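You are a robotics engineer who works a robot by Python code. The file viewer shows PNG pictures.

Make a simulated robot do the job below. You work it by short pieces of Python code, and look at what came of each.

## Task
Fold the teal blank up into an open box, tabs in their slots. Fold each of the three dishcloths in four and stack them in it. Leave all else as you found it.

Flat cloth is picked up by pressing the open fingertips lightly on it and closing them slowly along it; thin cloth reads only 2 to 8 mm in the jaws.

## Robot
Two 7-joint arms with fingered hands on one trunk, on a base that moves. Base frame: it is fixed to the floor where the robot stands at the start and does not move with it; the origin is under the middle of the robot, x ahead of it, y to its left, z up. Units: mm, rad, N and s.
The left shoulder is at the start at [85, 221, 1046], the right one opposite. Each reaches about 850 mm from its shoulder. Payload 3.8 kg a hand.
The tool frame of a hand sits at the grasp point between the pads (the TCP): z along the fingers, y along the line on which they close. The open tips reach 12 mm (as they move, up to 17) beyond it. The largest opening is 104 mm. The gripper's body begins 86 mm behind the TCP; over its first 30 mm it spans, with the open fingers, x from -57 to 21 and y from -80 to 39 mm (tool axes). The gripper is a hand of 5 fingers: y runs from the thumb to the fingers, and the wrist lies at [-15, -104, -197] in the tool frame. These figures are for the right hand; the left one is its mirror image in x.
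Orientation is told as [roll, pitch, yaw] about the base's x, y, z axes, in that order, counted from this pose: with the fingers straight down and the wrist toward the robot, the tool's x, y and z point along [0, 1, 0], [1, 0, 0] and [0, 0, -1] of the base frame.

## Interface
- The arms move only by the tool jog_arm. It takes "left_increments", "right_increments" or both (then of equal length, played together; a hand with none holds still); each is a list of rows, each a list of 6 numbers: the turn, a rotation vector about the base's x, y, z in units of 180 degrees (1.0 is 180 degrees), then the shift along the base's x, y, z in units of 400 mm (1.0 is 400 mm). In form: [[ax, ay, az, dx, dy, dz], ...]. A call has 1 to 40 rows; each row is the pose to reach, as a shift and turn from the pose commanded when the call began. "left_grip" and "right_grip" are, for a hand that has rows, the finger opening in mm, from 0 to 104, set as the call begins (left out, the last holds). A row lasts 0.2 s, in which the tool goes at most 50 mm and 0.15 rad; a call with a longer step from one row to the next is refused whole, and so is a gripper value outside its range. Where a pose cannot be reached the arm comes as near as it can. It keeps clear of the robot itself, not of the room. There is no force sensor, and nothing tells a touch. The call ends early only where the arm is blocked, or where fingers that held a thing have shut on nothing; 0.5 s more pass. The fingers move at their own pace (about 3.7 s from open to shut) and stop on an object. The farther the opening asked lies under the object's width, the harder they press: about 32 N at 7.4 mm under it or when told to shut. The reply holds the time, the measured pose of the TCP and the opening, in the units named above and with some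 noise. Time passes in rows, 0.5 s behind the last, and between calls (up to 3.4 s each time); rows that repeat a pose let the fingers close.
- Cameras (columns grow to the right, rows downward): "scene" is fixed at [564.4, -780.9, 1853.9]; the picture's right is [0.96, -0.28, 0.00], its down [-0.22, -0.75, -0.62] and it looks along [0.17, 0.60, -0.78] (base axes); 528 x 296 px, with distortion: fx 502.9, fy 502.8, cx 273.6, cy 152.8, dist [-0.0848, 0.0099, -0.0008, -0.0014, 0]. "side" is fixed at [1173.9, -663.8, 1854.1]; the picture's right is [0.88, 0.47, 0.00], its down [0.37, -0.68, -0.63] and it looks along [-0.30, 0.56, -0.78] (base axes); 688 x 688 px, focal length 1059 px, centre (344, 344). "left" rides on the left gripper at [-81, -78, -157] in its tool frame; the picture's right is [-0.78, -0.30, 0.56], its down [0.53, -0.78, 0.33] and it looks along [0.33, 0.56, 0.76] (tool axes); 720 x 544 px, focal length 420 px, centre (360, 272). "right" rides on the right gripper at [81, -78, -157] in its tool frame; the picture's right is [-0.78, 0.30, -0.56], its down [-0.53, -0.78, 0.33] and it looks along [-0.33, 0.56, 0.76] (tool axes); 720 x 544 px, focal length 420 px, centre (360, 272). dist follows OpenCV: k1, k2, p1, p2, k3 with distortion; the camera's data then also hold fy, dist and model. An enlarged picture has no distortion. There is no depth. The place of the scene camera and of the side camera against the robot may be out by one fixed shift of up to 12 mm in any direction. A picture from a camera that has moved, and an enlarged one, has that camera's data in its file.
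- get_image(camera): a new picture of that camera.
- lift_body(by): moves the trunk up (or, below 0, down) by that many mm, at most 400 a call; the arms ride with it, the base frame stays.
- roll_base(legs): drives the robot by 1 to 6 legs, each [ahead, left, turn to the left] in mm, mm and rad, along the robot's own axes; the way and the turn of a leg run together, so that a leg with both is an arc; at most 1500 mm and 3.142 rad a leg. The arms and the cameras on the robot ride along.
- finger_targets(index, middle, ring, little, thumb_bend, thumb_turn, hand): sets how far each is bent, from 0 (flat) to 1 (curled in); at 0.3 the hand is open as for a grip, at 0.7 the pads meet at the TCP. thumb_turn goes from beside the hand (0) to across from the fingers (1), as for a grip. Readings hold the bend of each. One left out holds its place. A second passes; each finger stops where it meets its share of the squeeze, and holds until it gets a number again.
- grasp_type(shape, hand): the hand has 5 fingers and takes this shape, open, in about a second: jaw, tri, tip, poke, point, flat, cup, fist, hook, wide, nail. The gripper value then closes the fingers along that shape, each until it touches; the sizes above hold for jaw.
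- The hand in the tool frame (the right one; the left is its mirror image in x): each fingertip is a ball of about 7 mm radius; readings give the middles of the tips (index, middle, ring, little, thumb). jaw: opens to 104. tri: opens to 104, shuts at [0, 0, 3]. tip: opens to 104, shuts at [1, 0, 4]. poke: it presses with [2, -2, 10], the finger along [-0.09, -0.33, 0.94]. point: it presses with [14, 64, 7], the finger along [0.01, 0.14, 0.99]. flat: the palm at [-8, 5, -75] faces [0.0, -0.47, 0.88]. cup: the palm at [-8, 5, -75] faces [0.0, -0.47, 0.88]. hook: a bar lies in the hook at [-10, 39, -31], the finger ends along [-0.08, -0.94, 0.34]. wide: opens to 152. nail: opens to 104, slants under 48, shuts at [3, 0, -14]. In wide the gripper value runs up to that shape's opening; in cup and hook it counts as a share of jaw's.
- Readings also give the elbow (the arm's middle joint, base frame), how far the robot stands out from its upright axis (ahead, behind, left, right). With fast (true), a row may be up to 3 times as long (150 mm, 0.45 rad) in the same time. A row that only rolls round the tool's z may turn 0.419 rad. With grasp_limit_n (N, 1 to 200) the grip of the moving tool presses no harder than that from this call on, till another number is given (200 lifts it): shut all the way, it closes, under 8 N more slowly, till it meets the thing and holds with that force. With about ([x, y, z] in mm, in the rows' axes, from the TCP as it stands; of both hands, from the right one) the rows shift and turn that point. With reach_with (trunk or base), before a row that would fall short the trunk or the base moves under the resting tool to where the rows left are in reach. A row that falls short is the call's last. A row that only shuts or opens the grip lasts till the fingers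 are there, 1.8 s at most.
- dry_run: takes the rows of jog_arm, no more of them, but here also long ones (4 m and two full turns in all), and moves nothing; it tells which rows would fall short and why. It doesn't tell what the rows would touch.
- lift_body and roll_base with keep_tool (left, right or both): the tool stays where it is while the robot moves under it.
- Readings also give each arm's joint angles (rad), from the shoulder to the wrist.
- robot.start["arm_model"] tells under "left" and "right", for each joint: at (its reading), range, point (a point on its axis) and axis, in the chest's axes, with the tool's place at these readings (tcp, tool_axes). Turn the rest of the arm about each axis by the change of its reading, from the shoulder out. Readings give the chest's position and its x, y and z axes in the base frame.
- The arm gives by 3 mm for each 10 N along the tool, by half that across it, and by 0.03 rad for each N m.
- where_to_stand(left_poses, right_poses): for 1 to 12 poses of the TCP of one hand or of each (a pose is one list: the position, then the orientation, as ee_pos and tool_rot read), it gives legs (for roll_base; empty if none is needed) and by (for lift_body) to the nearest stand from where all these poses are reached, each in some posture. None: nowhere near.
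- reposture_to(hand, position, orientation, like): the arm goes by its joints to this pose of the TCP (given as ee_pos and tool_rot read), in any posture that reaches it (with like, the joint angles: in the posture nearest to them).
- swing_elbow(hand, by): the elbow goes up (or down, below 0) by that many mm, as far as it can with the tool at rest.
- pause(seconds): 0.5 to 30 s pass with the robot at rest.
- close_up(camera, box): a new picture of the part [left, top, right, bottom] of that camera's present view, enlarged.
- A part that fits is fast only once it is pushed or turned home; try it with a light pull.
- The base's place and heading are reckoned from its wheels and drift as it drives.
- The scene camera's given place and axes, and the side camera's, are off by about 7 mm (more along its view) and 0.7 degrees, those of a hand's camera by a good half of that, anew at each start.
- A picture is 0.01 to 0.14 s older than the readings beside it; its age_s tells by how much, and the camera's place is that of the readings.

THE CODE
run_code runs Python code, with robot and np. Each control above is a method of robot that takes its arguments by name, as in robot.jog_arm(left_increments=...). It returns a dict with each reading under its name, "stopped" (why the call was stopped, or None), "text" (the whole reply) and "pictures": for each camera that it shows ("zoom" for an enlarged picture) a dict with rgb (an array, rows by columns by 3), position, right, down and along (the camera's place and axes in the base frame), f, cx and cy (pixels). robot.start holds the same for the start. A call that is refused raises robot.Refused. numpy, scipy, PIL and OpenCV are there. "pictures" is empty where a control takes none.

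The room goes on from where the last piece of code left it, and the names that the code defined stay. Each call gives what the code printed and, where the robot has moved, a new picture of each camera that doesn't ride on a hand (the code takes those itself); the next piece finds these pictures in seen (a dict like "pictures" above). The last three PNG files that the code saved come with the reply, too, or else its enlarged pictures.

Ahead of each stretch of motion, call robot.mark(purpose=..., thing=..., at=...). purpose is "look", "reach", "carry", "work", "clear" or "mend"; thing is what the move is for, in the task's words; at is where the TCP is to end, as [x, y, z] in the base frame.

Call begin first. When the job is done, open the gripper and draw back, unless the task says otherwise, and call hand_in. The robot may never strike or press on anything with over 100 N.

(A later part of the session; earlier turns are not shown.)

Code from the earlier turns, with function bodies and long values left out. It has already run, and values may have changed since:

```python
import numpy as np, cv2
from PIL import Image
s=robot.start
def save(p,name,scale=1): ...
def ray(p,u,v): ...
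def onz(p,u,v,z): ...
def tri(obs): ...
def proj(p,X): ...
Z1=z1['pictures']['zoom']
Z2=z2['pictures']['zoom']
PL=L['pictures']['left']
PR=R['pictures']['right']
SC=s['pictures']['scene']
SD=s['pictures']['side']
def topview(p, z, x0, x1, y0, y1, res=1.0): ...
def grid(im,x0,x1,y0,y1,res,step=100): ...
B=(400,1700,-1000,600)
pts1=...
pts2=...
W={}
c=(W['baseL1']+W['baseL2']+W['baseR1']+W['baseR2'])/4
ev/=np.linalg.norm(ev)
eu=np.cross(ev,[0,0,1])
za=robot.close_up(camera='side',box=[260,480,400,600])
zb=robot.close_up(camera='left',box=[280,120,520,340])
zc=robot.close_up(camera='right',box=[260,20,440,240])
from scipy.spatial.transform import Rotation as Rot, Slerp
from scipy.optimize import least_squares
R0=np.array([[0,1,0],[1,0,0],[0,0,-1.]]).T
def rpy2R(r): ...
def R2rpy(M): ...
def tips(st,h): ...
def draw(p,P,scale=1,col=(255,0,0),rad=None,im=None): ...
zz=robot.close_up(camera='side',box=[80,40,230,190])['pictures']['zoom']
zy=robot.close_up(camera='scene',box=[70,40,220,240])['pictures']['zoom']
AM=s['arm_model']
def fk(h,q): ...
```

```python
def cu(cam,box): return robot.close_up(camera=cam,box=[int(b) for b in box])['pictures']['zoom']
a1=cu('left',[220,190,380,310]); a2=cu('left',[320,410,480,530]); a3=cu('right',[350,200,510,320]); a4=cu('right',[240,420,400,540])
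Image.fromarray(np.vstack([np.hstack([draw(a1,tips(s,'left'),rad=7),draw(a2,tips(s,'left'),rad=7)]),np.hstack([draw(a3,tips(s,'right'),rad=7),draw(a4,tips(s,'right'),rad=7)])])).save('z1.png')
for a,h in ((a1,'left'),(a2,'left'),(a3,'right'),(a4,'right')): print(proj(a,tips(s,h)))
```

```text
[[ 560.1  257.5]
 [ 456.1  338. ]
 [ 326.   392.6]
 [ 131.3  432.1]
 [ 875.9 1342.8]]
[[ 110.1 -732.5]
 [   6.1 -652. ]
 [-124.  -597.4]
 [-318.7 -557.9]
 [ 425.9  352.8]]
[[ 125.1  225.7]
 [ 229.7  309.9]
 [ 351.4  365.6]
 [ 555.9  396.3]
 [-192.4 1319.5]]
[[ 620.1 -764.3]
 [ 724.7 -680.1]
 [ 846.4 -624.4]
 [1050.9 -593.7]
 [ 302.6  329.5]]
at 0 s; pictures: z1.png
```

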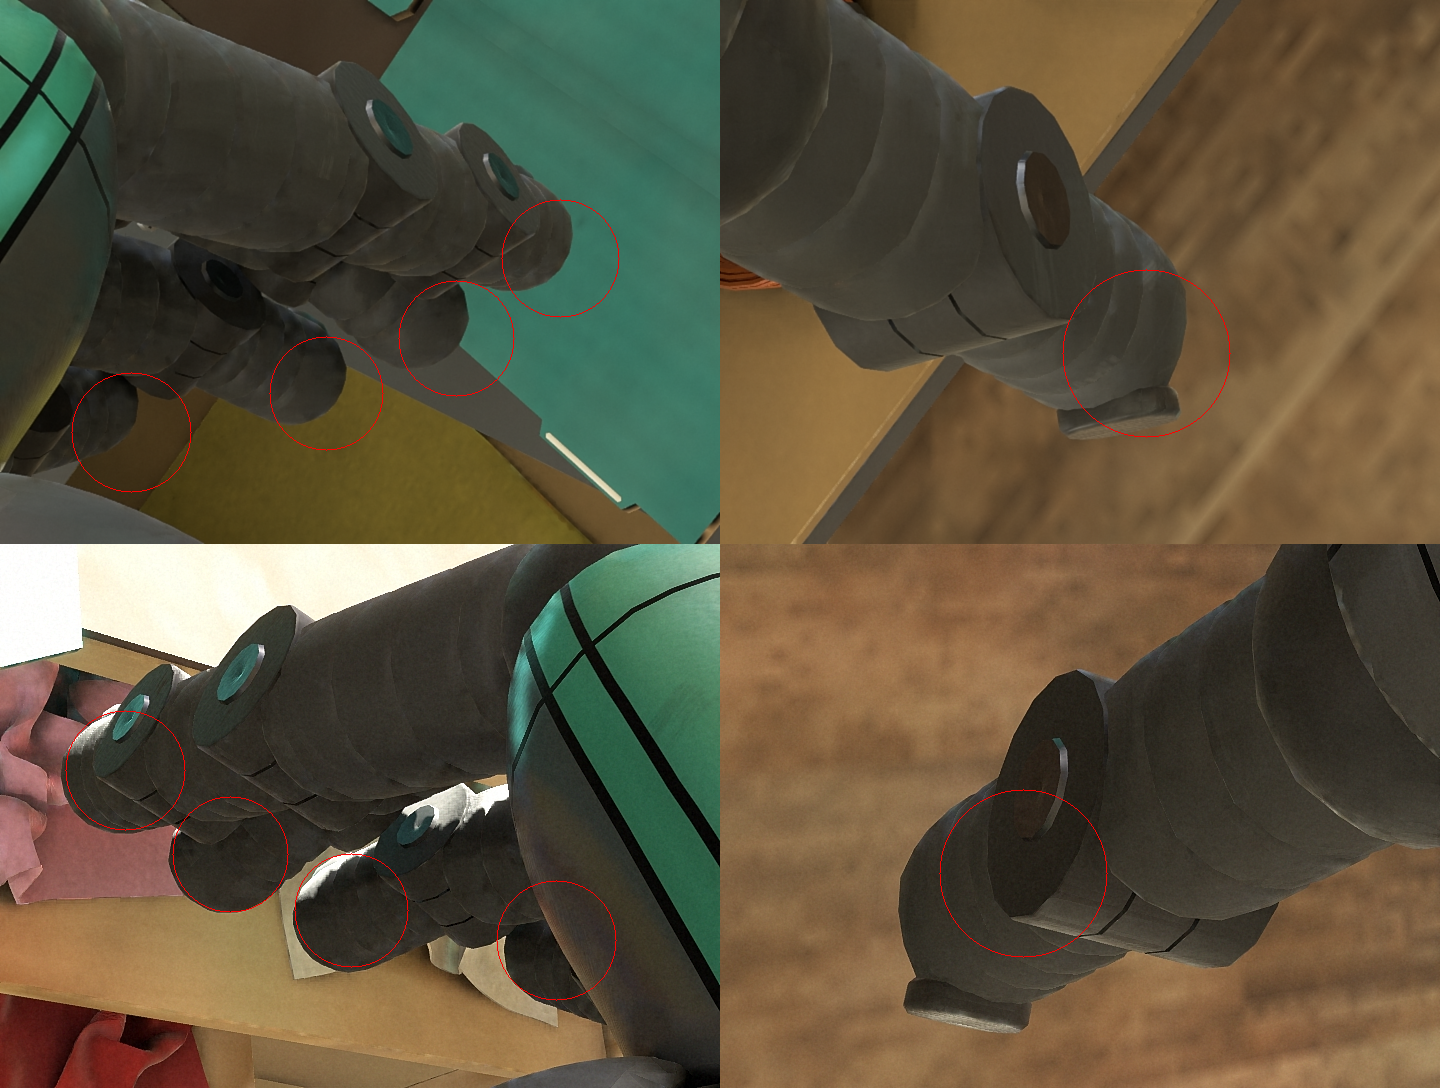

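```python
ZB=zb['pictures']['zoom']; ZC=zc['pictures']['zoom']
OBS=[] # (cam, shot id, pic, name, u, v, sigma px)
def add(cam,shot,p,d,sc=1.0,sig=1.5):
    for k,(u,v) in d.items(): OBS.append((cam,shot,p,k,u/sc,v/sc,sig))
add('side',None,Z1,dict(slot1=(309,344),slot2=(470,352),baseL1=(237,335),baseL2=(545,349),innerL1=(279,172),innerL2=(545,183),tcorner=(205,192),earL1a=(184,230),earL1c=(156,258),earL2b=(627,249),earL2c=(645,279)))
add('side',None,Z2,dict(slot3=(250.5,246),slot4=(431,256),baseR1=(166,250),baseR2=(515,268),innerR1=(137,488),innerR2=(481,507),earR2b=(594,415),earR2c=(620,373),earR1a=(52,386),earR1c=(37,339)))
add('side',None,SD,dict(yel1=(468,448),yel2=(466,657)),sig=1)
add('scene',None,zy,dict(slot1=(792,376),slot2=(891,314),slot3=(1007,591),slot4=(1110,517),innerL1=(649,294),innerL2=(821,195),innerR2=(1288,622),tcorner=(613,335),yel1=(1270,357)),2.5,1)
add('scene',None,SC,dict(yel2=(1029,494),blue1=(1129,603),red1=(1107,638)),2.5,0.8)
add('left','L0',ZB,dict(slot2=(420.5,82),slot1=(632,183),baseL1=(739,257),baseL2=(331,58),innerL1=(414,661),tcorner=(570,711),earL1a=(674,606),earL1c=(781,548),earL2b=(126,214),earL2c=(148,147)),1.4)
add('right','R0',ZC,dict(slot4=(329.5,171),slot3=(326.5,393),baseR2=(341,85),baseR1=(338,510),innerR2=(646,253),innerR1=(678,607),earR2b=(531,98),earR2c=(477,47),earR1a=(567,701),earR1c=(501,716),yel2=(767,88),blue1=(976,246)),1.4)
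add('right','R0',PR,dict(slot1=(9,22),red1=(494,112)),1,1)
TIPOBS=[] # (cam, shot of the hand, pic, X told, u,v,sig)
tl=tips(s,'left'); tr=tips(s,'right')
for i,uv in enumerate([(512,232),(410,310),(288,366),(80,400)]): TIPOBS.append(('left','L0',a1,tl[i],*uv,5))
TIPOBS.append(('left','L0',a2,tl[4],380,310,12))
for i,uv in enumerate([(122,228),(227,311),(351,370),(562,398)]): TIPOBS.append(('right','R0',a3,tr[i],*uv,5))
TIPOBS.append(('right','R0',a4,tr[4],267,361,12))
TIPOBS+= [('side','L0',zz,tl[4],127,400,5),('side','L0',zz,tl[0],463,543,4),('side','L0',zz,tl[1],501,510,4),('scene','L0',zy,tl[4],384/2.5,245/2.5,1.5),('scene','L0',zy,tl[0],565/2.5,216/2.5,1.5),('scene','R0',zy,tr[4],441/2.5,652/2.5,1.5)]
CAL={c:np.zeros(6) for c in ('scene','side','left','right')}
def fix(p,cam,cal=None,herr=None):
    cal=CAL[cam] if cal is None else cal
    M=np.array([p['right'],p['down'],p['along']],float).T
    U,_,Vt=np.linalg.svd(M); M=U@Vt
    pos=np.array(p['position'])+M@cal[:3]; M2=M@Rot.from_rotvec(cal[3:]).as_matrix()
    if herr is not None:
        pos=pos+herr[:3]; M2=Rot.from_rotvec(herr[3:]).as_matrix()@M2
    q=dict(p); q.update(position=pos,right=M2[:,0],down=M2[:,1],along=M2[:,2]); return q
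DZ={'tcorner':-2,'yel1':-1,'yel2':-1,'blue1':-1,'red1':-1}
def BA():
    names=sorted({o[3] for o in OBS}); shots=sorted({o[1] for o in OBS if o[1]}|{o[1] for o in TIPOBS}); cams=list(CAL)
    x0=[np.zeros(6*4),np.zeros(3),np.zeros(6*len(shots)),[822.]]
    for n in names:
        o=[o for o in OBS if o[3]==n][0]; x0.append(onz(o[2],o[4],o[5],822)[:2])
    x0=np.concatenate(x0)
    def unp(x):
        cal={c:x[6*i:6*i+6] for i,c in enumerate(cams)}; sh=x[24:27]; he={n:x[27+6*i:33+6*i] for i,n in enumerate(shots)}; k=27+6*len(shots); z=x[k]
        P={n:np.array([x[k+1+2*i],x[k+2+2*i],z+DZ.get(n,0)]) for i,n in enumerate(names)}
        return cal,sh,he,z,P
    def res(x):
        cal,sh,he,z,P=unp(x); r=[]; cache={}
        for cam,shot,p,n,u,v,sg in OBS:
            if id(p) not in cache: cache[id(p)]=fix(p,cam,cal[cam],he.get(shot))
            r+=list((proj(cache[id(p)],P[n])[0]-[u,v])/sg)
        for cam,shot,p,X,u,v,sg in TIPOBS:
            q=fix(p,cam,cal[cam]); XX=X if cam in('left','right') else X+he[shot][:3]
            r+=list((proj(q,XX)[0]-[u,v])/sg)
        for c,p in (('scene',SC),('side',SD)):
            M=np.array([p['right'],p['down'],p['along']])
            r+=list((cal[c][:3]-M@sh)/[4,4,6])+list(cal[c][3:]/0.008)
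        for c in('left','right'): r+=list(cal[c][:3]/[2.2,2.2,3])+list(cal[c][3:]/0.0045)
        r+=list(sh/5)
        for n in shots: r+=list(he[n][:3]/2)+list(he[n][3:]/0.005)
        return np.array(r)
    sol=least_squares(res,x0,x_scale='jac',loss='soft_l1')
    cov=np.linalg.inv(sol.jac.T@sol.jac)
    cal,sh,he,z,P=unp(sol.x); k=27+6*len(shots)
    print('cost',sol.cost,'n',len(sol.fun),'z',z,'+-',np.sqrt(cov[k,k]))
    for c in cal: print(c,cal[c][:3],np.degrees(cal[c][3:]).round(2).tolist())
    for n in he: print(n,he[n][:3],np.degrees(he[n][3:]).round(2).tolist())
    return cal,he,z,P,sol
cal,he,zb_,P,sol=BA()
CAL.update({k:v.copy() for k,v in cal.items()})
c=(P['baseL1']+P['baseL2']+P['baseR1']+P['baseR2'])/4
ev=(P['baseL1']+P['baseL2']-P['baseR1']-P['baseR2']); ev/=np.linalg.norm(ev); eu=np.cross(ev,[0,0,1])
print(c,np.degrees(np.arctan2(eu[1],eu[0])))
for k,v in P.items(): print(k,v,np.array([(v-c)@eu,(v-c)@ev]))
print(np.abs(sol.fun).max())
```

```text
cost 17.00030242867716 n 189 z 821.9193105566159 +- 2.9739493697060597
scene [0.1 3.7 0.6] [-0.34, -0.34, 0.04]
side [-3.   2.  -2.9] [-0.01, -0.59, 0.36]
left [4.2 3.3 0.8] [-0.02, 0.27, 0.02]
right [ 0.7 -0.3  4.9] [-0.05, 0.02, -0.27]
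L0 [0.5 1.6 2. ] [-0.03, -0.16, -0.07]
R0 [-0.4 -1.  -1.7] [-0.25, 0.29, 0.0]
[715.7 -14.5 821.9] 24.470715479095237
baseL1 [583.   64.6 821.9] [-88. 127.]
baseL2 [743.5 137.  821.9] [ 88.  126.4]
baseR1 [ 687.8 -166.3  821.9] [ -88.2 -126.6]
baseR2 [848.6 -93.4 821.9] [  88.2 -126.8]
blue1 [1103.6 -371.9  820.9] [ 205. -486.]
earL1a [510.4 119.8 821.9] [-131.2  207.3]
earL1c [508.8  92.  821.9] [-144.2  182.6]
earL2b [749.7 228.2 821.9] [131.5 206.8]
earL2c [770.  211.3 821.9] [142.9 183.1]
earR1a [ 682.3 -258.2  821.9] [-131.3 -208. ]
earR1c [ 660.6 -239.9  821.9] [-143.5 -182.3]
earR2b [ 921.9 -148.9  821.9] [ 132.  -207.7]
earR2c [ 922.5 -122.3  821.9] [ 143.6 -183.8]
innerL1 [535.5 187.1 821.9] [-80.5 258.1]
innerL2 [681.6 253.8 821.9] [ 80.1 258.4]
innerR1 [ 749.7 -284.   821.9] [ -80.7 -259.3]
innerR2 [ 897.1 -217.   821.9] [  81.3 -259.4]
red1 [1068.2 -398.   820.9] [ 161.9 -495. ]
slot1 [623.2  77.3 821.9] [-46.1 121.8]
slot2 [707.1 114.9 821.9] [ 45.7 121.3]
slot3 [ 724.3 -144.7  821.9] [ -46.1 -122.1]
slot4 [ 808.  -107.   821.9] [  45.7 -122.4]
tcorner [502.3 154.5 819.9] [-124.3  242.2]
yel1 [963.1  -2.5 820.9] [230.2 -91.6]
yel2 [1065.2 -235.2  820.9] [ 226.6 -345.7]
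1.888694047357753
at 0 s; pictures: none, as the robot has not moved
```

```python
PSI=np.radians(24.47); O=np.array([715.7,-14.5,0.])
RT=Rot.from_euler('z',PSI).as_matrix()
def T2W(p): return O+np.array(p,float)@RT.T
def W2T(p): return (np.array(p,float)-O)@RT
def ori(roll=0,pitch=0,yaw=0): # degrees, in table frame -> matrix in table frame
    return Rot.from_euler('xyz',np.radians([roll,pitch,yaw])).as_matrix()@R0
def pose6(p,M): return [float(a) for a in list(T2W(p))+list(R2rpy(RT@M))]
for a,b in (((569,123),(811,146)),((569,145),(813,158))):
    X,e=tri([(fix(Z1,'side'),*a),(fix(zy,'scene'),b[0]/2.5,b[1]/2.5)]); print('bolt',W2T(X),e)
print('table back-left',W2T(onz(fix(SD,'side'),671,254,820)),W2T(onz(fix(SC,'scene'),812/2.5,89/2.5,820)))
pr=fix(PR,'right',herr=he['R0'])
for n,uv in dict(backright=(550,47),blueFR=(546,52),blueNR=(569,141),blueNL=(486,90),redFL=(494,112),redFR=(575,160),right2=(609,252)).items(): print(n,W2T(onz(pr,*uv,820)))
sc=fix(SC,'scene')
for n,uv in dict(y1=(848,342),y2=(1029,494),y3=(1186,367),y4=(1007,235),b1=(1129,603),b2=(1287,459),r1=(1107,638)).items(): print(n,W2T(onz(sc,uv[0]/2.5,uv[1]/2.5,821)))
# base outline in the side picture
sd=fix(SD,'side')
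for uv in ((122,385),(100,430),(60,470),(85,330),(140,400)): print([onz(sd,*uv,z)[:2] for z in (60,150,250)])
print('robot in T',W2T([0,0,0]))
Lp=[pose6([-15,40,832],ori(0,0,-90)),pose6([0,150,900],ori(0,0,-90)),pose6([60,160,850],ori(0,0,-30))]
Rp=[pose6([-150,-60,830],ori(0,-40,20)),pose6([130,-60,822],ori(0,0,0)),pose6([0,-250,822],ori(0,0,90))]
print(robot.where_to_stand(left_poses=Lp,right_poses=Rp))
for u in (250,350,450):
    print(u,robot.where_to_stand(left_poses=[pose6([u,-100,830],ori(0,0,0))],right_poses=[pose6([u,-340,830],ori(0,0,0))]))
```

```text
bolt [ 93.  284.1 847.4] [0.3, 0.3]
bolt [ 93.4 283.6 832.2] [1.5, 1.5]
table back-left [504.3 238.4 820. ] [496.2 235.8 820. ]
backright [ 500.7 -786.3  820. ]
blueFR [ 466.8 -757.9  820. ]
blueNR [ 205.9 -746.6  820. ]
blueNL [ 207.9 -486.2  820. ]
redFL [ 163.6 -496.6  820. ]
redFR [ 158.9 -749.3  820. ]
right2 [ -41.9 -781.8  820. ]
y1 [230.1 -93.3 821. ]
y2 [ 227.8 -346.4  821. ]
y3 [ 480.  -353.2  821. ]
y4 [483.9 -99.5 821. ]
b1 [ 205.8 -486.3  821. ]
b2 [ 460.2 -493.2  821. ]
r1 [ 161.8 -495.1  821. ]
[array([ 94.2, 289. ]), array([148.2, 241. ]), array([208.3, 187.7])]
[array([122.7, 173.1]), array([175.3, 130.9]), array([233.8,  84.1])]
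[array([110.3,  56.9]), array([163.6,  20.6]), array([222.7, -19.8])]
[array([-69.1, 375.2]), array([ -6.9, 322.9]), array([ 62.3, 264.8])]
[array([151.1, 274.5]), array([202.3, 227.3]), array([259.2, 174.7])]
robot in T [-645.4  309.7    0. ]
{'stopped': None, 'text': 'legs: [[300.0, -150.0, 0.0], [0.0, 0.0, 0.262]]\nby: 100.0', 'legs': [[300.0, -150.0, 0.0], [0.0, 0.0, 0.262]], 'by': 100.0, 'pictures': {}}
250 {'stopped': None, 'text': 'legs: [[375.0, -300.0, 0.0], [0.0, 0.0, 0.262]]\nby: -100.0', 'legs': [[375.0, -300.0, 0.0], [0.0, 0.0, 0.262]], 'by': -100.0, 'pictures': {}}
350 {'stopped': None, 'text': 'legs: [[375.0, -300.0, 0.0], [0.0, 0.0, 0.262]]\nby: -100.0', 'legs': [[375.0, -300.0, 0.0], [0.0, 0.0, 0.262]], 'by': -100.0, 'pictures': {}}
450 {'stopped': None, 'text': 'legs: None\nby: None', 'legs': None, 'by': None, 'pictures': {}}
at 0 s; pictures: scene, side
```

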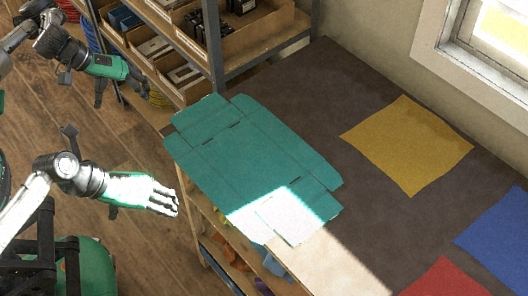

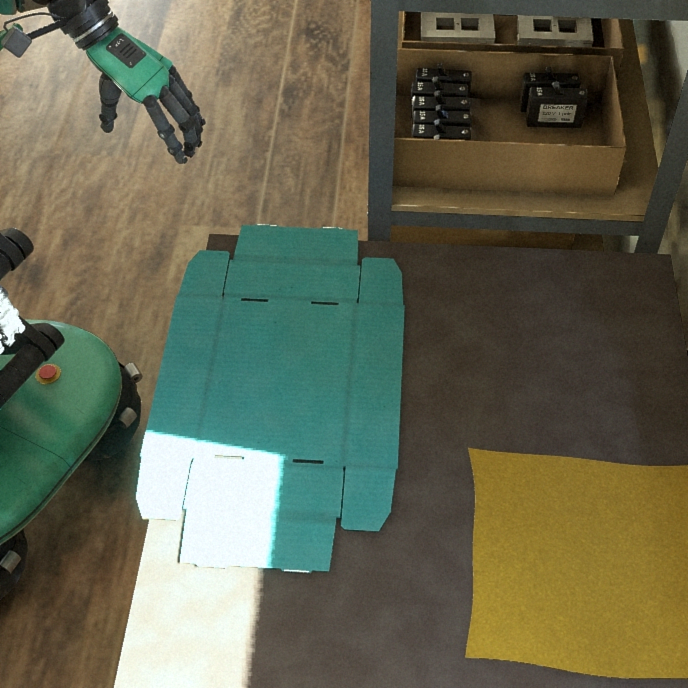

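```python
ST={}
def upd(r,show=True):
    global ST
    ST=r
    if r.get('stopped'): print('STOPPED:',r['stopped'])
    if show: stat()
    return r
def stat():
    r=ST
    for h in('left','right'):
        M=RT.T@rpy2R(r[h+'_tool_rot'])
        print(h,'T',W2T(r[h+'_ee_pos']),np.degrees(R2rpy(M)),'w',r[h+'_width'],r[h+'_shape'],'bend',r[h+'_bend'],'q',np.round(r[h+'_joint angles'],2).tolist(),'elb',W2T(r[h+'_elbow']))
    x,y,hd=r['robot x, y, heading']; print('t',r['time_s'],'base T',W2T([x,y,0])[:2],round(np.degrees(hd-PSI),1),'chest',W2T(r['chest position']),'bow',round(np.degrees(np.arcsin(-r['chest axes'][0][2])),1),r['trunk travel left (down, up)'])
def mark(purpose,thing,at): robot.mark(purpose=purpose,thing=thing,at=[float(a) for a in T2W(at)])
def leg_to(u,v,hd_deg,st):
    x,y,hd=st['robot x, y, heading']; tgt=T2W([u,v,0])[:2]; th=PSI+np.radians(hd_deg)-hd
    d=Rot.from_euler('z',-hd-th/2).as_matrix()[:2,:2]@(tgt-[x,y])
    if abs(th)>1e-4: d*= (th/2)/np.sin(th/2)
    return [float(d[0]),float(d[1]),float(th)]
mark('reach','teal blank',[-30,110,1090])
lg=leg_to(-470,-20,0,s); print(lg)
upd(robot.roll_base(legs=[lg]))
upd(robot.lift_body(by=110))
print(ST['text'])
```

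```text
[245.72394067197743, -284.45163181332106, 0.4290820679630124]
left T [-27.2 107.8 974.1] [ 0.1  0.5 -0.6] w 103.8 jaw bend [0.3, 0.3, 0.3, 0.3, 0.3, 0.97] q [1.75, 0.96, -1.02, 2.37, 1.25, -1.8, 1.26] elb [-188.2  421.3 1046. ]
right T [ -16.7 -228.2 1001.8] [ 0.1 -0.4 -0.6] w 103.8 jaw bend [0.3, 0.3, 0.3, 0.3, 0.3, 0.97] q [0.11, 2.07, 0.63, 2.33, 1.66, -1.16, 1.07] elb [-337.7 -491.6 1194.9]
t 2.8 base T [-464.9  -21.6] -0.4 chest [-420.6  -21.1 1056.7] bow 15.2 [-137.0, 320.0]
left T [ -25.4  107.1 1082.4] [ 0.1  0.7 -0.7] w 103.8 jaw bend [0.3, 0.3, 0.3, 0.3, 0.3, 0.97] q [1.29, 0.79, -0.78, 2.25, 1.0, -1.91, 1.08] elb [-206.6  390.2 1105.1]
right T [ -15.2 -229.2 1109.3] [ 0.1 -0.4 -0.5] w 103.8 jaw bend [0.3, 0.3, 0.3, 0.3, 0.3, 0.97] q [-0.09, 2.24, 0.52, 2.21, 1.67, -0.97, 1.05] elb [-362.5 -463.9 1352.9]
t 4.7 base T [-464.6  -21.8] -0.4 chest [-461.4  -21.5 1174.8] bow 6.7 [-247.0, 210.0]
time_s: 4.7
left_ee_pos: [648.2, 72.4, 1082.4]
left_tool_rot: [0.002, 0.012, 0.414]
left_width: 103.8
left_shape: jaw
left_bend: [0.3, 0.3, 0.3, 0.3, 0.3, 0.97]
left_fingertips: [[-6.7, 58.4, 2.9], [10.9, 59.2, 4.6], [28.0, 60.3, -0.2], [43.0, 56.8, -18.9], [0.0, -59.4, 1.8]]
left_joint angles: [1.292, 0.789, -0.778, 2.253, 1.004, -1.909, 1.077]
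left_elbow: [366.0, 255.1, 1105.1]
right_ee_pos: [796.8, -229.4, 1109.3]
right_tool_rot: [0.002, -0.007, 0.419]
right_width: 103.8
right_shape: jaw
right_bend: [0.3, 0.3, 0.3, 0.3, 0.3, 0.97]
right_fingertips: [[6.1, 58.3, 3.0], [-11.6, 58.5, 4.5], [-27.6, 58.8, -0.1], [-43.0, 56.8, -19.4], [-0.7, -59.5, 2.3]]
right_joint angles: [-0.093, 2.239, 0.525, 2.213, 1.672, -0.972, 1.052]
right_elbow: [577.9, -586.9, 1352.9]
trunk travel left (down, up): [-247.0, 210.0]
robot x, y, heading: [301.9, -226.8, 0.42]
stands out: [530.0, 390.0, 490.0, 520.0]
chest position: [304.7, -225.2, 1174.8]
chest axes: [[0.9082, 0.4019, -0.1172], [-0.4046, 0.9145, 0.0001], [0.1072, 0.0474, 0.9931]]
at 5 s; pictures: scene, side
```

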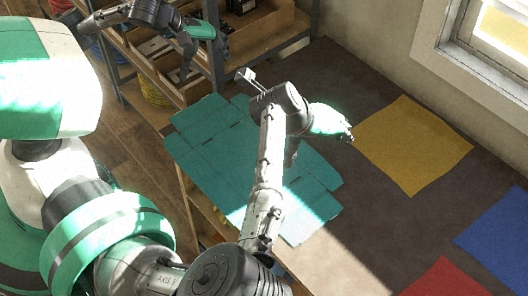

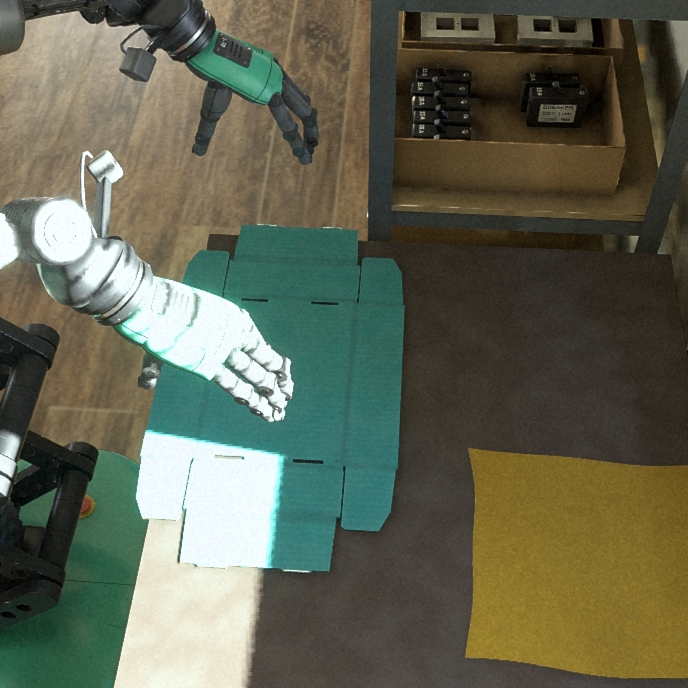

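```python
def gi(cam): return robot.get_image(camera=cam)['pictures'][cam]
def polyl(im,p,Pw,scale=1,col=(255,0,0),closed=True):
    Pw=np.array(Pw,float)
    if ((Pw-p['position'])@p['along']).min()<20: return im
    uv=(proj(p,Pw)*scale)
    if np.abs(uv).max()>2e4: return im
    cv2.polylines(im,[np.round(uv*8).astype(np.int32)],closed,col,1,cv2.LINE_AA,3); return im
def img(p,scale=1):
    im=np.asarray(p['rgb']).astype(np.uint8).copy()
    return im if scale==1 else cv2.resize(im,None,fx=scale,fy=scale,interpolation=cv2.INTER_CUBIC)
def blank_outline():
    L_=[]
    for sv in(1,-1):
        for su in(1,-1):
            L_.append([(su*149,0),(su*149,sv*125.5),(su*145,sv*125.5),(su*143.5,sv*183),(su*131.5,sv*207.5),(su*93,sv*207.5),(su*90,sv*204),(su*90,sv*127),(su*88,sv*127),(su*88,sv*192),(su*81,sv*192),(su*81,sv*259),(0,sv*259)])
            L_.append([(su*28.5,sv*119.8),(su*63.5,sv*119.8),(su*63.5,sv*124),(su*28.5,sv*124),(su*28.5,sv*119.8)])
    return L_
def ov_blank(p,scale=1,z=822):
    im=img(p,scale)
    for l in blank_outline():
        for a,b in zip(l[:-1],l[1:]): polyl(im,p,T2W([[*a,z],[*b,z]]),scale,closed=False)
    return im
PL1=gi('left');PR1=gi('right'); S1=ST
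Image.fromarray(ov_blank(fix(PL1,'left'),1.6)).save('z1.png'); Image.fromarray(ov_blank(fix(PR1,'right'),1.6)).save('z2.png')
zs=cu('side',[120,90,400,440])
Image.fromarray(draw(fix(zs,'side'),np.vstack([tips(ST,'left'),tips(ST,'right')]),scale=1.5,rad=7)).save('z3.png')
```

```text
at 5 s; pictures: z1.png, z2.png, z3.png
```

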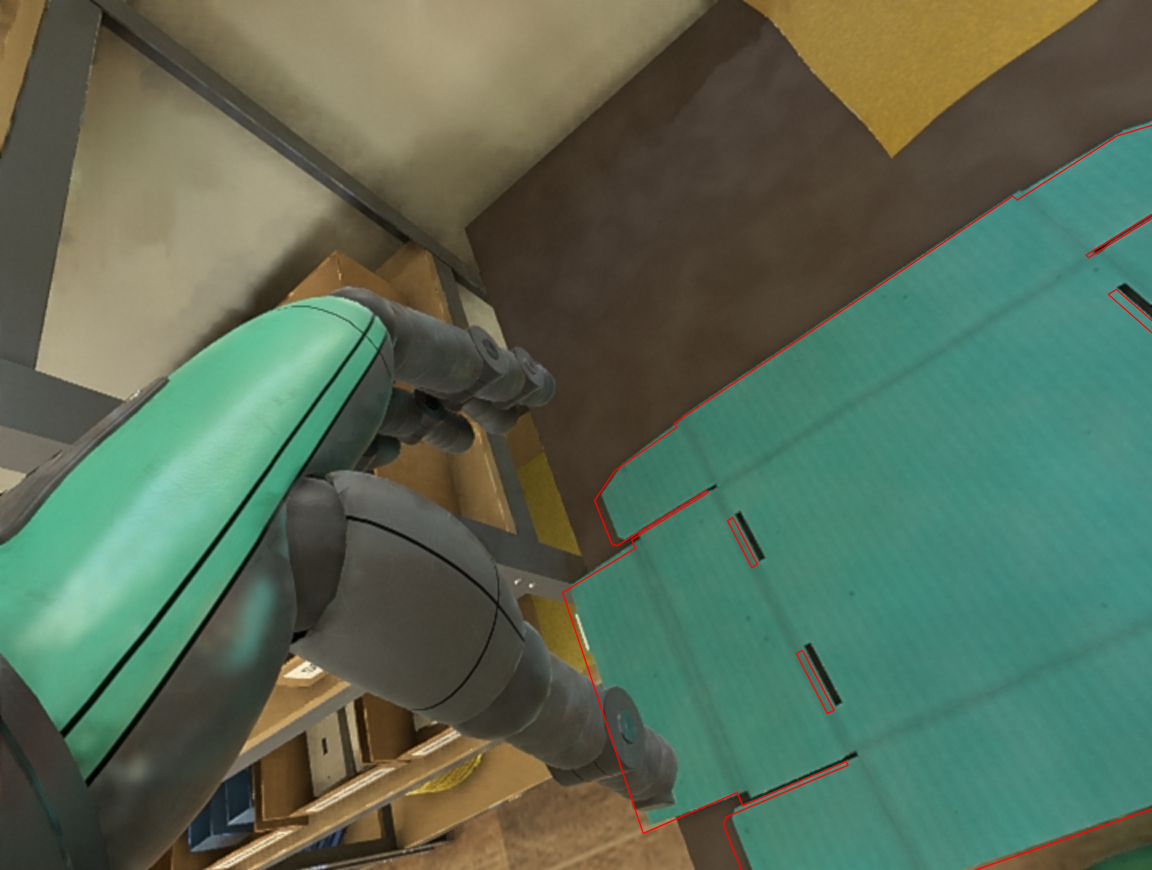

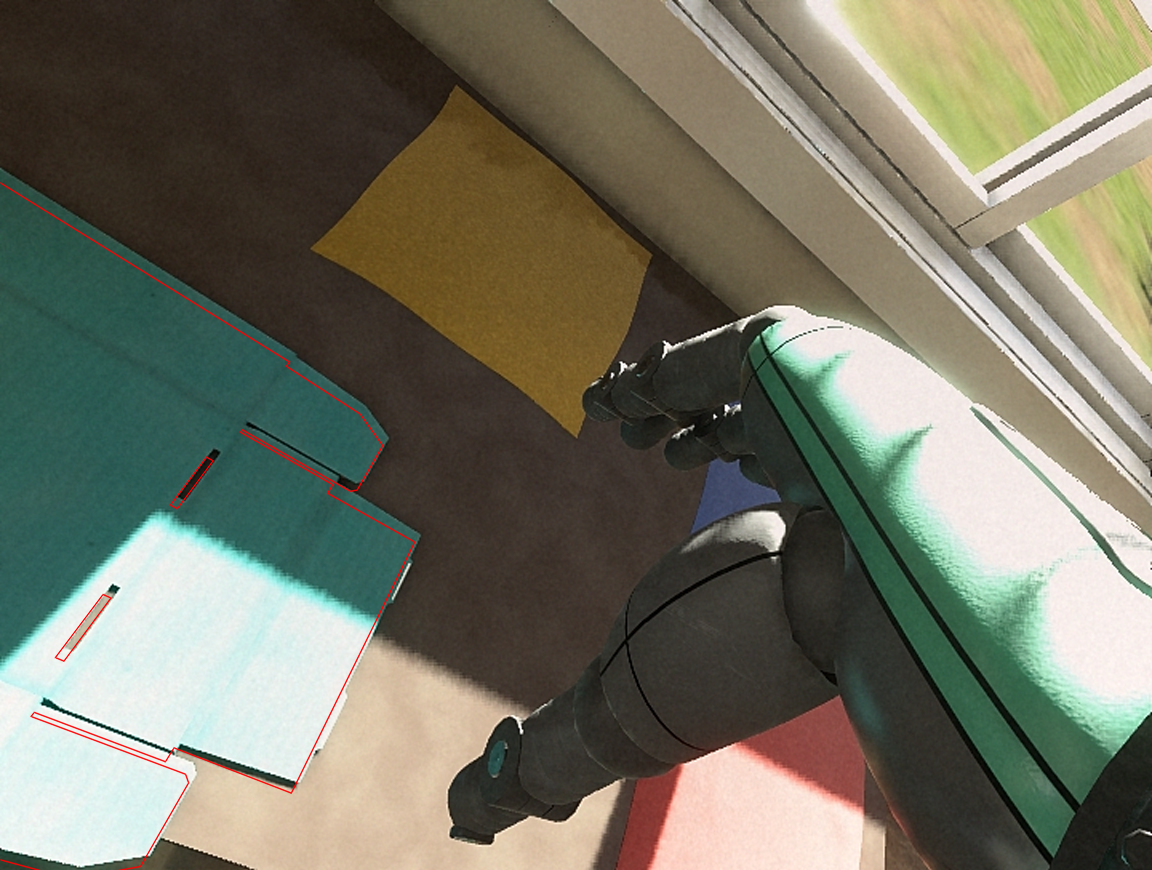

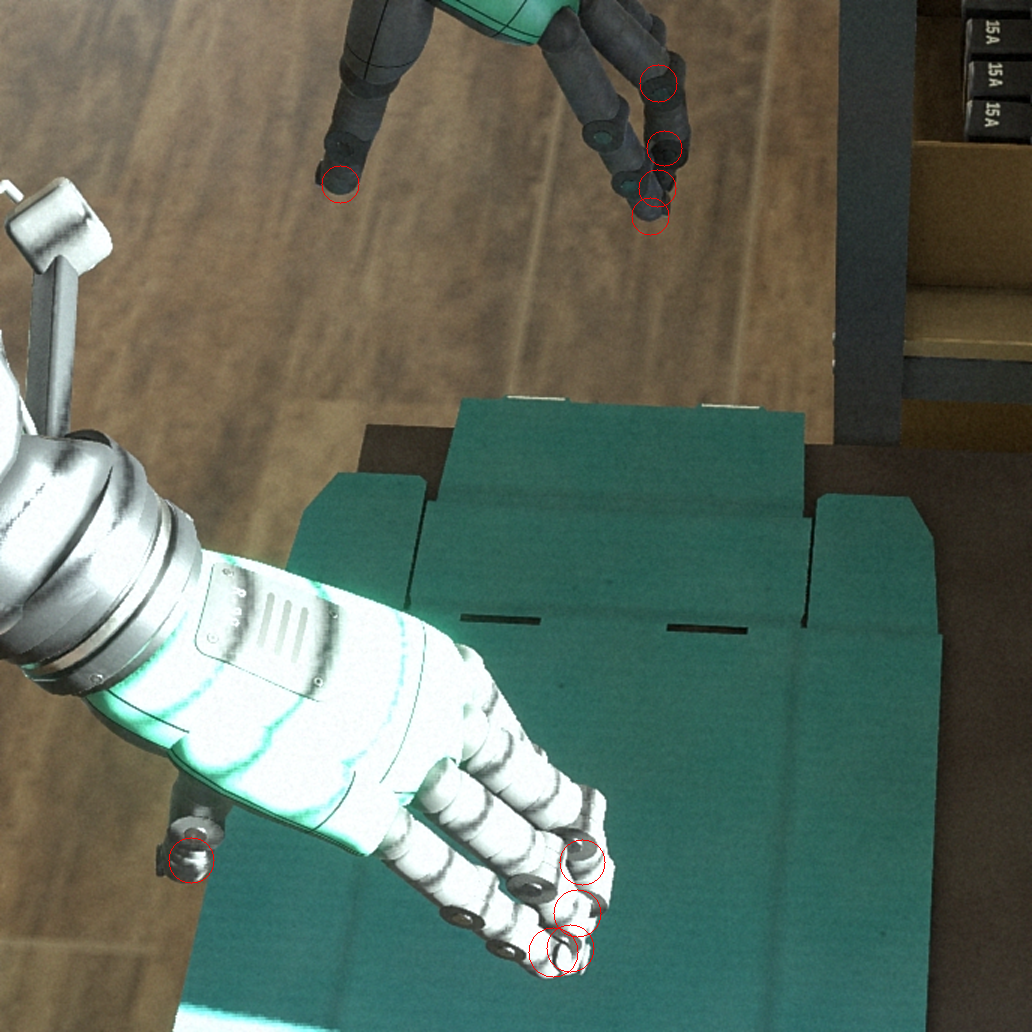

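```python
add('left','L1',PL1,dict(slot2=(750,536),slot1=(824,674),baseL2=(715,487),baseL1=(856,754),innerL1=(648,825),earL2b=(603,496),yel1=(892,157),baseR2=(1095,252)),1.6,1)
add('right','R1',PR1,dict(slot4=(198,476),slot3=(92,619),baseR2=(247,425),baseR1=(44,702),innerR2=(420,535),innerR1=(296,783),earR2b=(389,438),yel1=(311,249),yel2=(577,437)),1.6,1)
tl=tips(S1,'left');tr=tips(S1,'right')
TIPOBS+=[('side','L1',zs,tl[4],340/1.5,176/1.5,2),('side','L1',zs,tl[0],649/1.5,203/1.5,2),('side','R1',zs,tr[4],187/1.5,860/1.5,2)]
STAND={'L0':0,'R0':0,'L1':1,'R1':1}; STANDXY={0:np.zeros(3),1:np.array([301.9,-226.8,0])}
def driftR(d,k):
    Rz=Rot.from_euler('z',d[2]).as_matrix(); return Rz, STANDXY[k]-Rz@STANDXY[k]+np.array([d[0],d[1],0])
def movecam(q,Rz,t):
    q=dict(q); q['position']=Rz@q['position']+t
    for k in('right','down','along'): q[k]=Rz@q[k]
    return q
def BA():
    names=sorted({o[3] for o in OBS}); shots=sorted({o[1] for o in OBS if o[1]}|{o[1] for o in TIPOBS}); cams=list(CAL); ns=max(STAND.values())
    x0=[np.concatenate([CAL[c] for c in cams]),np.zeros(3),np.zeros(6*len(shots)),[822.]]
    for n in names:
        o=[o for o in OBS if o[3]==n][0]; x0.append(onz(fix(o[2],o[0]),o[4],o[5],822)[:2])
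    x0.append(np.zeros(3*ns)); x0=np.concatenate(x0)
    def unp(x):
        cal={c:x[6*i:6*i+6] for i,c in enumerate(cams)}; sh=x[24:27]; he={n:x[27+6*i:33+6*i] for i,n in enumerate(shots)}; k=27+6*len(shots); z=x[k]
        P={n:np.array([x[k+1+2*i],x[k+2+2*i],z+DZ.get(n,0)]) for i,n in enumerate(names)}
        dr=np.vstack([np.zeros(3),x[-3*ns:].reshape(-1,3)])
        return cal,sh,he,z,P,dr
    def res(x):
        cal,sh,he,z,P,dr=unp(x); r=[]; cache={}; D={k:driftR(dr[k],k) for k in range(ns+1)}
        for cam,shot,p,n,u,v,sg in OBS:
            if id(p) not in cache:
                q=fix(p,cam,cal[cam],he.get(shot)); cache[id(p)]=movecam(q,*D[STAND[shot]]) if shot else q
            r+=list((proj(cache[id(p)],P[n])[0]-[u,v])/sg)
        for cam,shot,p,X,u,v,sg in TIPOBS:
            q=fix(p,cam,cal[cam]); Rz,t=D[STAND[shot]]; XX=X if cam in('left','right') else Rz@(X+he[shot][:3])+t
            r+=list((proj(q,XX)[0]-[u,v])/sg)
        for c,p in (('scene',SC),('side',SD)):
            M=np.array([p['right'],p['down'],p['along']])
            r+=list((cal[c][:3]-M@sh)/[4,4,6])+list(cal[c][3:]/0.008)
        for c in('left','right'): r+=list(cal[c][:3]/[2.2,2.2,3])+list(cal[c][3:]/0.0045)
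        r+=list(sh/5)+list((dr[1:]/[6,6,0.01]).ravel())
        for n in shots: r+=list(he[n][:3]/2)+list(he[n][3:]/0.005)
        return np.array(r)
    sol=least_squares(res,x0,x_scale='jac',loss='soft_l1')
    cov=np.linalg.inv(sol.jac.T@sol.jac)
    cal,sh,he,z,P,dr=unp(sol.x); k=27+6*len(shots)
    print('cost',sol.cost,'n',len(sol.fun),'z',z,'+-',np.sqrt(cov[k,k]),'drift',dr[-1][:2],np.degrees(dr[-1][2]))
    for c in cal: print(c,cal[c][:3],np.degrees(cal[c][3:]).round(2).tolist())
    for n in he: print(n,he[n][:3],np.degrees(he[n][3:]).round(2).tolist())
    return cal,he,z,P,dr
cal,he,zb_,P,dr=BA()
c=(P['baseL1']+P['baseL2']+P['baseR1']+P['baseR2'])/4
ev=(P['baseL1']+P['baseL2']-P['baseR1']-P['baseR2']); ev/=np.linalg.norm(ev); eu=np.cross(ev,[0,0,1])
print(c,np.degrees(np.arctan2(eu[1],eu[0])))
for k,v in P.items(): print(k,np.array([(v-c)@eu,(v-c)@ev]),end='; ')
```

```text
cost 24.27421970530354 n 244 z 822.1828429501855 +- 2.3580155513917127 drift [-2.4  1.8] 0.019011514084755394
scene [-0.9  3.5  2. ] [-0.35, -0.31, 0.02]
side [-2.9  0.2 -1.6] [-0.09, -0.61, 0.37]
left [3.8 3.2 0.3] [-0.04, 0.37, 0.03]
right [ 0.8 -0.6  5.3] [-0.15, -0.01, -0.35]
L0 [0.8 1.1 2.2] [0.0, -0.16, -0.06]
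L1 [-0.3  1.6  1.3] [0.13, 0.02, 0.04]
R0 [-0.3 -1.  -2.2] [-0.2, 0.16, -0.0]
R1 [ 0.  -1.3 -1.1] [-0.16, 0.34, -0.06]
[715.7 -14.9 822.2] 24.496696594844437
baseL1 [-87.9 126.6]; baseL2 [ 87.9 126.2]; baseR1 [ -88.  -126.4]; baseR2 [  88.  -126.4]; blue1 [ 204.6 -485. ]; earL1a [-131.1  207.2]; earL1c [-144.1  182.5]; earL2b [131.1 206.4]; earL2c [142.8 182.8]; earR1a [-131.3 -207.3]; earR1c [-143.5 -181.7]; earR2b [ 131.8 -207.2]; earR2c [ 143.2 -183.3]; innerL1 [-80.1 258.1]; innerL2 [ 80.1 257.9]; innerR1 [ -81.  -258.3]; innerR2 [  81.  -258.7]; red1 [ 161.6 -494.1]; slot1 [-46.1 121.6]; slot2 [ 45.7 121.1]; slot3 [ -46.3 -121.7]; slot4 [  45.3 -121.9]; tcorner [-124.1  242.1]; yel1 [230.1 -91.2]; yel2 [ 226.3 -344.9];
at 5 s; pictures: none, as the robot has not moved
```

```python
CAL.update({k:v.copy() for k,v in cal.items()})
O=np.array([715.7,-14.9,0.]); PSI=np.radians(24.5); RT=Rot.from_euler('z',PSI).as_matrix()
DR={'R':np.eye(3),'t':np.array([-2.4,1.8,0.])}     # true = R told + t
HE={'left':np.array([0,1.5,1.5]),'right':np.array([0,-1.2,-1.5])}
def told2T(h,p,M=None):
    pt=W2T(DR['R']@(np.array(p,float)+HE[h])+DR['t'])
    return pt if M is None else (pt,RT.T@DR['R']@M)
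def T2told(h,p,M):
    return DR['R'].T@(T2W(p)-DR['t'])-HE[h], DR['R'].T@RT@M
def meas(h,st=None):
    st=st or ST
    return told2T(h,st[h+'_ee_pos'],rpy2R(st[h+'_tool_rot']))
def tipsT(h,st=None):
    st=st or ST; p,M=meas(h,st); return p+np.array(st[h+'_fingertips'])@M.T
def camT(p,cam):
    q=fix(p,cam)
    if cam in HE:
        q['position']=q['position']+HE[cam]; q=movecam(q,DR['R'],DR['t'])
    return movecam(q,RT.T,-RT.T@O)
def shot(cam,box=None): return camT(gi(cam) if box is None else cu(cam,box),cam)
CMD={}
def sync(hs=('left','right')):
    for h in hs: CMD[h]=(np.array(ST[h+'_ee_pos'],float),rpy2R(ST[h+'_tool_rot']))
def cmd(h): return told2T(h,*CMD[h])
sync()
def stat():
    r=ST
    for h in('left','right'):
        p,M=meas(h); lag=p-cmd(h)[0]; la=np.degrees(Rot.from_matrix(M@cmd(h)[1].T).as_rotvec())
        print(h,'T',p,np.degrees(R2rpy(M)),'lag',lag,la,'w',r[h+'_width'],r[h+'_shape'],r[h+'_bend'],'q',np.round(r[h+'_joint angles'],2).tolist(),'elb',W2T(r[h+'_elbow']).round())
    x,y,hd=r['robot x, y, heading']; print('t',r['time_s'],'base T',W2T([x,y,0])[:2],round(np.degrees(hd-PSI),1),'chest',W2T(r['chest position']),'bow',round(np.degrees(np.arcsin(-r['chest axes'][2][0]*0+np.hypot(*r['chest axes'][2][:2]))),1),r['trunk travel left (down, up)'])
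def dense(h,wps,v=40,w=0.13,smooth=0.0,start=None):
    """wps: (pos, M[, mm per row]); returns times (rows), positions, rotations"""
    p0,M0=start or cmd(h); ts=[0.];Ps=[p0];Ms=[M0]
    for wp in wps:
        p=np.array(wp[0],float); M=Ms[-1] if wp[1] is None else wp[1]; vv=wp[2] if len(wp)>2 else v
        d=np.linalg.norm(p-Ps[-1]); a=np.linalg.norm(Rot.from_matrix(M@Ms[-1].T).as_rotvec())
        ts.append(ts[-1]+max(d/vv,a/w,1e-3)); Ps.append(p);Ms.append(M)
    ts=np.array(ts); Ps=np.array(Ps); sl=Slerp(ts,Rot.from_matrix(Ms))
    def at(t):
        def lin(t): return np.array([np.interp(t,ts,Ps[:,i]) for i in range(3)])
        t=min(max(t,0),ts[-1]); sm=min(smooth,t,ts[-1]-t)
        return np.mean([lin(t+k*sm) for k in np.linspace(-1,1,9)],0), sl(t).as_matrix()
    return ts[-1],at
def mkrows(h,poses):
    p0,M0=CMD[h]; rows=[]
    for p,M in poses:
        pw,Mw=T2told(h,p,M)
        rows.append([float(a) for a in list(Rot.from_matrix(Mw@M0.T).as_rotvec()/np.pi)+list((pw-p0)/400)])
    return rows
def plan(left=None,right=None,v=40,w=0.13,smooth=0.0,hold=0,nmin=1,stretch=True):
    D={h:dense(h,wp,v,w,smooth) for h,wp in(('left',left),('right',right)) if wp}
    n=max(nmin,int(np.ceil(max(d[0] for d in D.values())-1e-6)))
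    out={}
    for h,(T_,at) in D.items():
        m=n if stretch else max(1,int(np.ceil(T_-1e-6)))
        ps=[at(T_*(i+1)/m) for i in range(m)]; out[h]=ps+[ps[-1]]*(n-m+hold)
    return out
def dry(**k):
    pl=plan(**k); n=len(next(iter(pl.values())))
    idx=np.unique(np.linspace(0,n-1,min(n,40)).round().astype(int))
    r=robot.dry_run(**{h+'_increments':mkrows(h,[ps[i] for i in idx]) for h,ps in pl.items()}); print(n,'rows:',r['text']); return r
def go(lg=None,rg=None,show=True,extra=None,**k):
    pl=plan(**k); n=len(next(iter(pl.values())))
    for i in range(0,n,40):
        args={h+'_increments':mkrows(h,ps[i:i+40]) for h,ps in pl.items()}
        if i==0:
            if lg is not None: args['left_grip']=lg
            if rg is not None: args['right_grip']=rg
        if extra: args.update(extra)
        r=robot.jog_arm(**args)
        for h,ps in pl.items(): CMD[h]=T2told(h,*ps[i:i+40][-1])
        upd(r,False)
        if r.get('stopped'): print(r['text']); break
    if show: stat()
    return r
def tcp_for(tip,M,loc): return np.array(tip,float)-M@np.array(loc,float)
TH_R=np.array([-0.5,-59.5,2.2]); TH_L=np.array([0,-59.5,2.0])
ML=ori(1.2,0,0); ML=ori(0,-1.2,-90)
print('left tips z rel',(np.array(ST['left_fingertips'])@ML.T)[:,2])
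MR=ori(0,-42,15)
dry(left=[([-15,45,900],ML),([-15,45,845],ML)],right=[(tcp_for([-185,-85,880],MR,TH_R),MR),(tcp_for([-175,-85,797],MR,TH_R),MR),(tcp_for([-141,-85,795],MR,TH_R),MR)],smooth=1)
```

```text
left tips z rel [-1.7 -3.4  1.5 20.1 -3. ]
14 rows: right hand would fall short: row 3, 4, 5, 6, 7, 8, 9, 10, 11, 12, 13, 14 (row 3: joint 4 at its end (1 is at the shoulder); short by 16.0 mm and 0.052 rad; another posture of the arm reaches the last pose; with reach_with the robot looks for a place from which the rows are in reach)
left fingertips at the last pose, as now bent (base frame): [[703.0, -39.0, 844.0], [719.0, -33.0, 843.0], [735.0, -27.0, 847.0], [747.0, -18.0, 866.0], [660.0, 70.0, 842.0]]
right fingertips at the last pose, as now bent (base frame): [[688.0, -90.0, 877.0], [700.0, -103.0, 876.0], [708.0, -117.0, 879.0], [707.0, -138.0, 892.0], [624.0, -151.0, 799.0]]
at 5 s; pictures: scene, side
```

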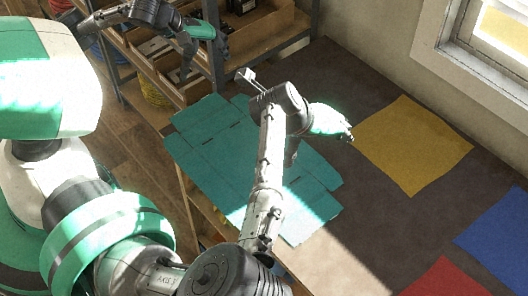

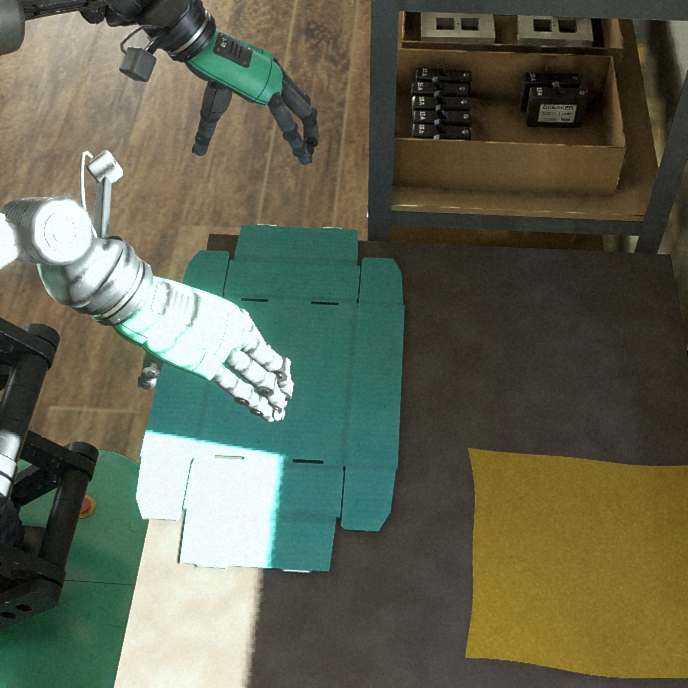

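```python
MR=ori(0,-42,0); MR1=ori(0,-25,0)
RW=[(tcp_for([-150,-85,900],MR1,TH_R),MR1),(tcp_for([-180,-85,835],MR,TH_R),MR),(tcp_for([-178,-85,797],MR,TH_R),MR,25)]
LW=[([-15,45,900],ML),([-15,45,845],ML,20)]
r=dry(left=LW,right=RW+[(tcp_for([-141,-85,795],MR,TH_R),MR)],smooth=1)
```

```text
15 rows: right hand would fall short: row 4, 5, 6, 7, 8, 9, 10, 11, 12, 13, 14, 15 (row 4: joint 4 at its end (1 is at the shoulder); short by 18.0 mm and 0.035 rad; another posture of the arm reaches the last pose; with reach_with the robot looks for a place from which the rows are in reach)
left fingertips at the last pose, as now bent (base frame): [[703.0, -39.0, 844.0], [719.0, -33.0, 843.0], [735.0, -27.0, 847.0], [747.0, -18.0, 866.0], [660.0, 70.0, 842.0]]
right fingertips at the last pose, as now bent (base frame): [[701.0, -109.0, 877.0], [710.0, -124.0, 876.0], [714.0, -140.0, 879.0], [708.0, -160.0, 892.0], [624.0, -151.0, 799.0]]
at 5 s; pictures: scene, side
```

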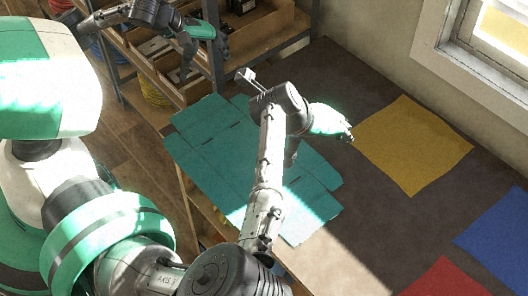

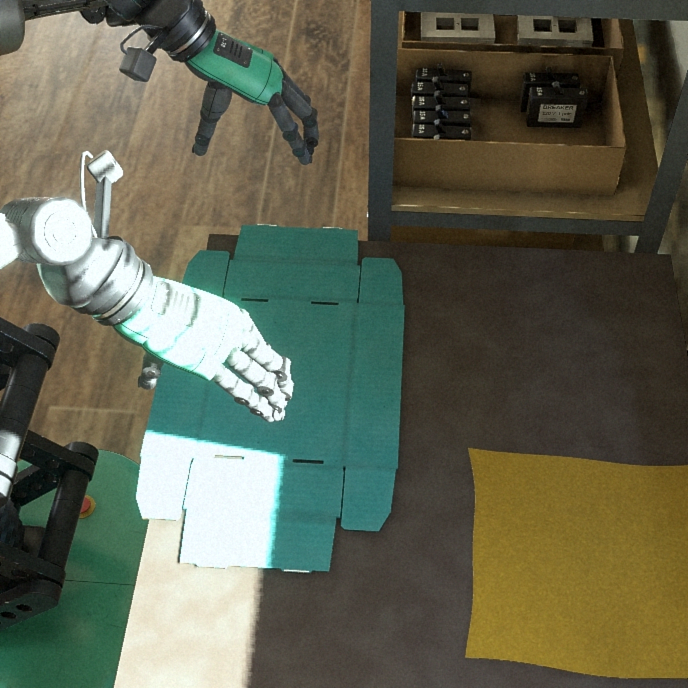

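```python
for q4 in (0.035,0.5,1,1.5,2,2.2,2.4,2.51):
    q=np.array(AM['right']['at']);q[3]=q4; t,M,pts=fk('right',q); print(q4,np.linalg.norm(pts[5]-pts[1]))
def chestT(st=None):
    st=st or ST; return told2T('left',np.array(st['chest position'])-HE['left'],np.array(st['chest axes']).T)
cp,cM=chestT()
for h in('left','right'):
    t,M,pts=fk(h,ST[h+'_joint angles']); print(h,cp+cM@t,meas(h)[0],'shoulder',cp+cM@pts[1],'wrist',cp+cM@pts[5],'wrist in tool',M.T@(pts[5]-t))
```

```text
0.035 620.8831214464499
0.5 615.3635254630242
1 572.6585338517834
1.5 494.5174456499028
2 385.89926580652013
2.2 335.4332347625797
2.4 281.7507364261744
2.51 251.0787225880277
left [ -27.   109.7 1083.4] [ -26.   111.4 1083.9] shoulder [-420.7  202.4 1170.4] wrist [-128.9  126.2 1281.7] wrist in tool [  15.  -104.5 -197.2]
right [ -16.7 -226.4 1109.4] [ -17.1 -227.3 1107.8] shoulder [-425.6 -239.8 1170.3] wrist [-122.6 -240.5 1305.9] wrist in tool [ -15.  -104.5 -197.2]
at 5 s; pictures: none, as the robot has not moved
```

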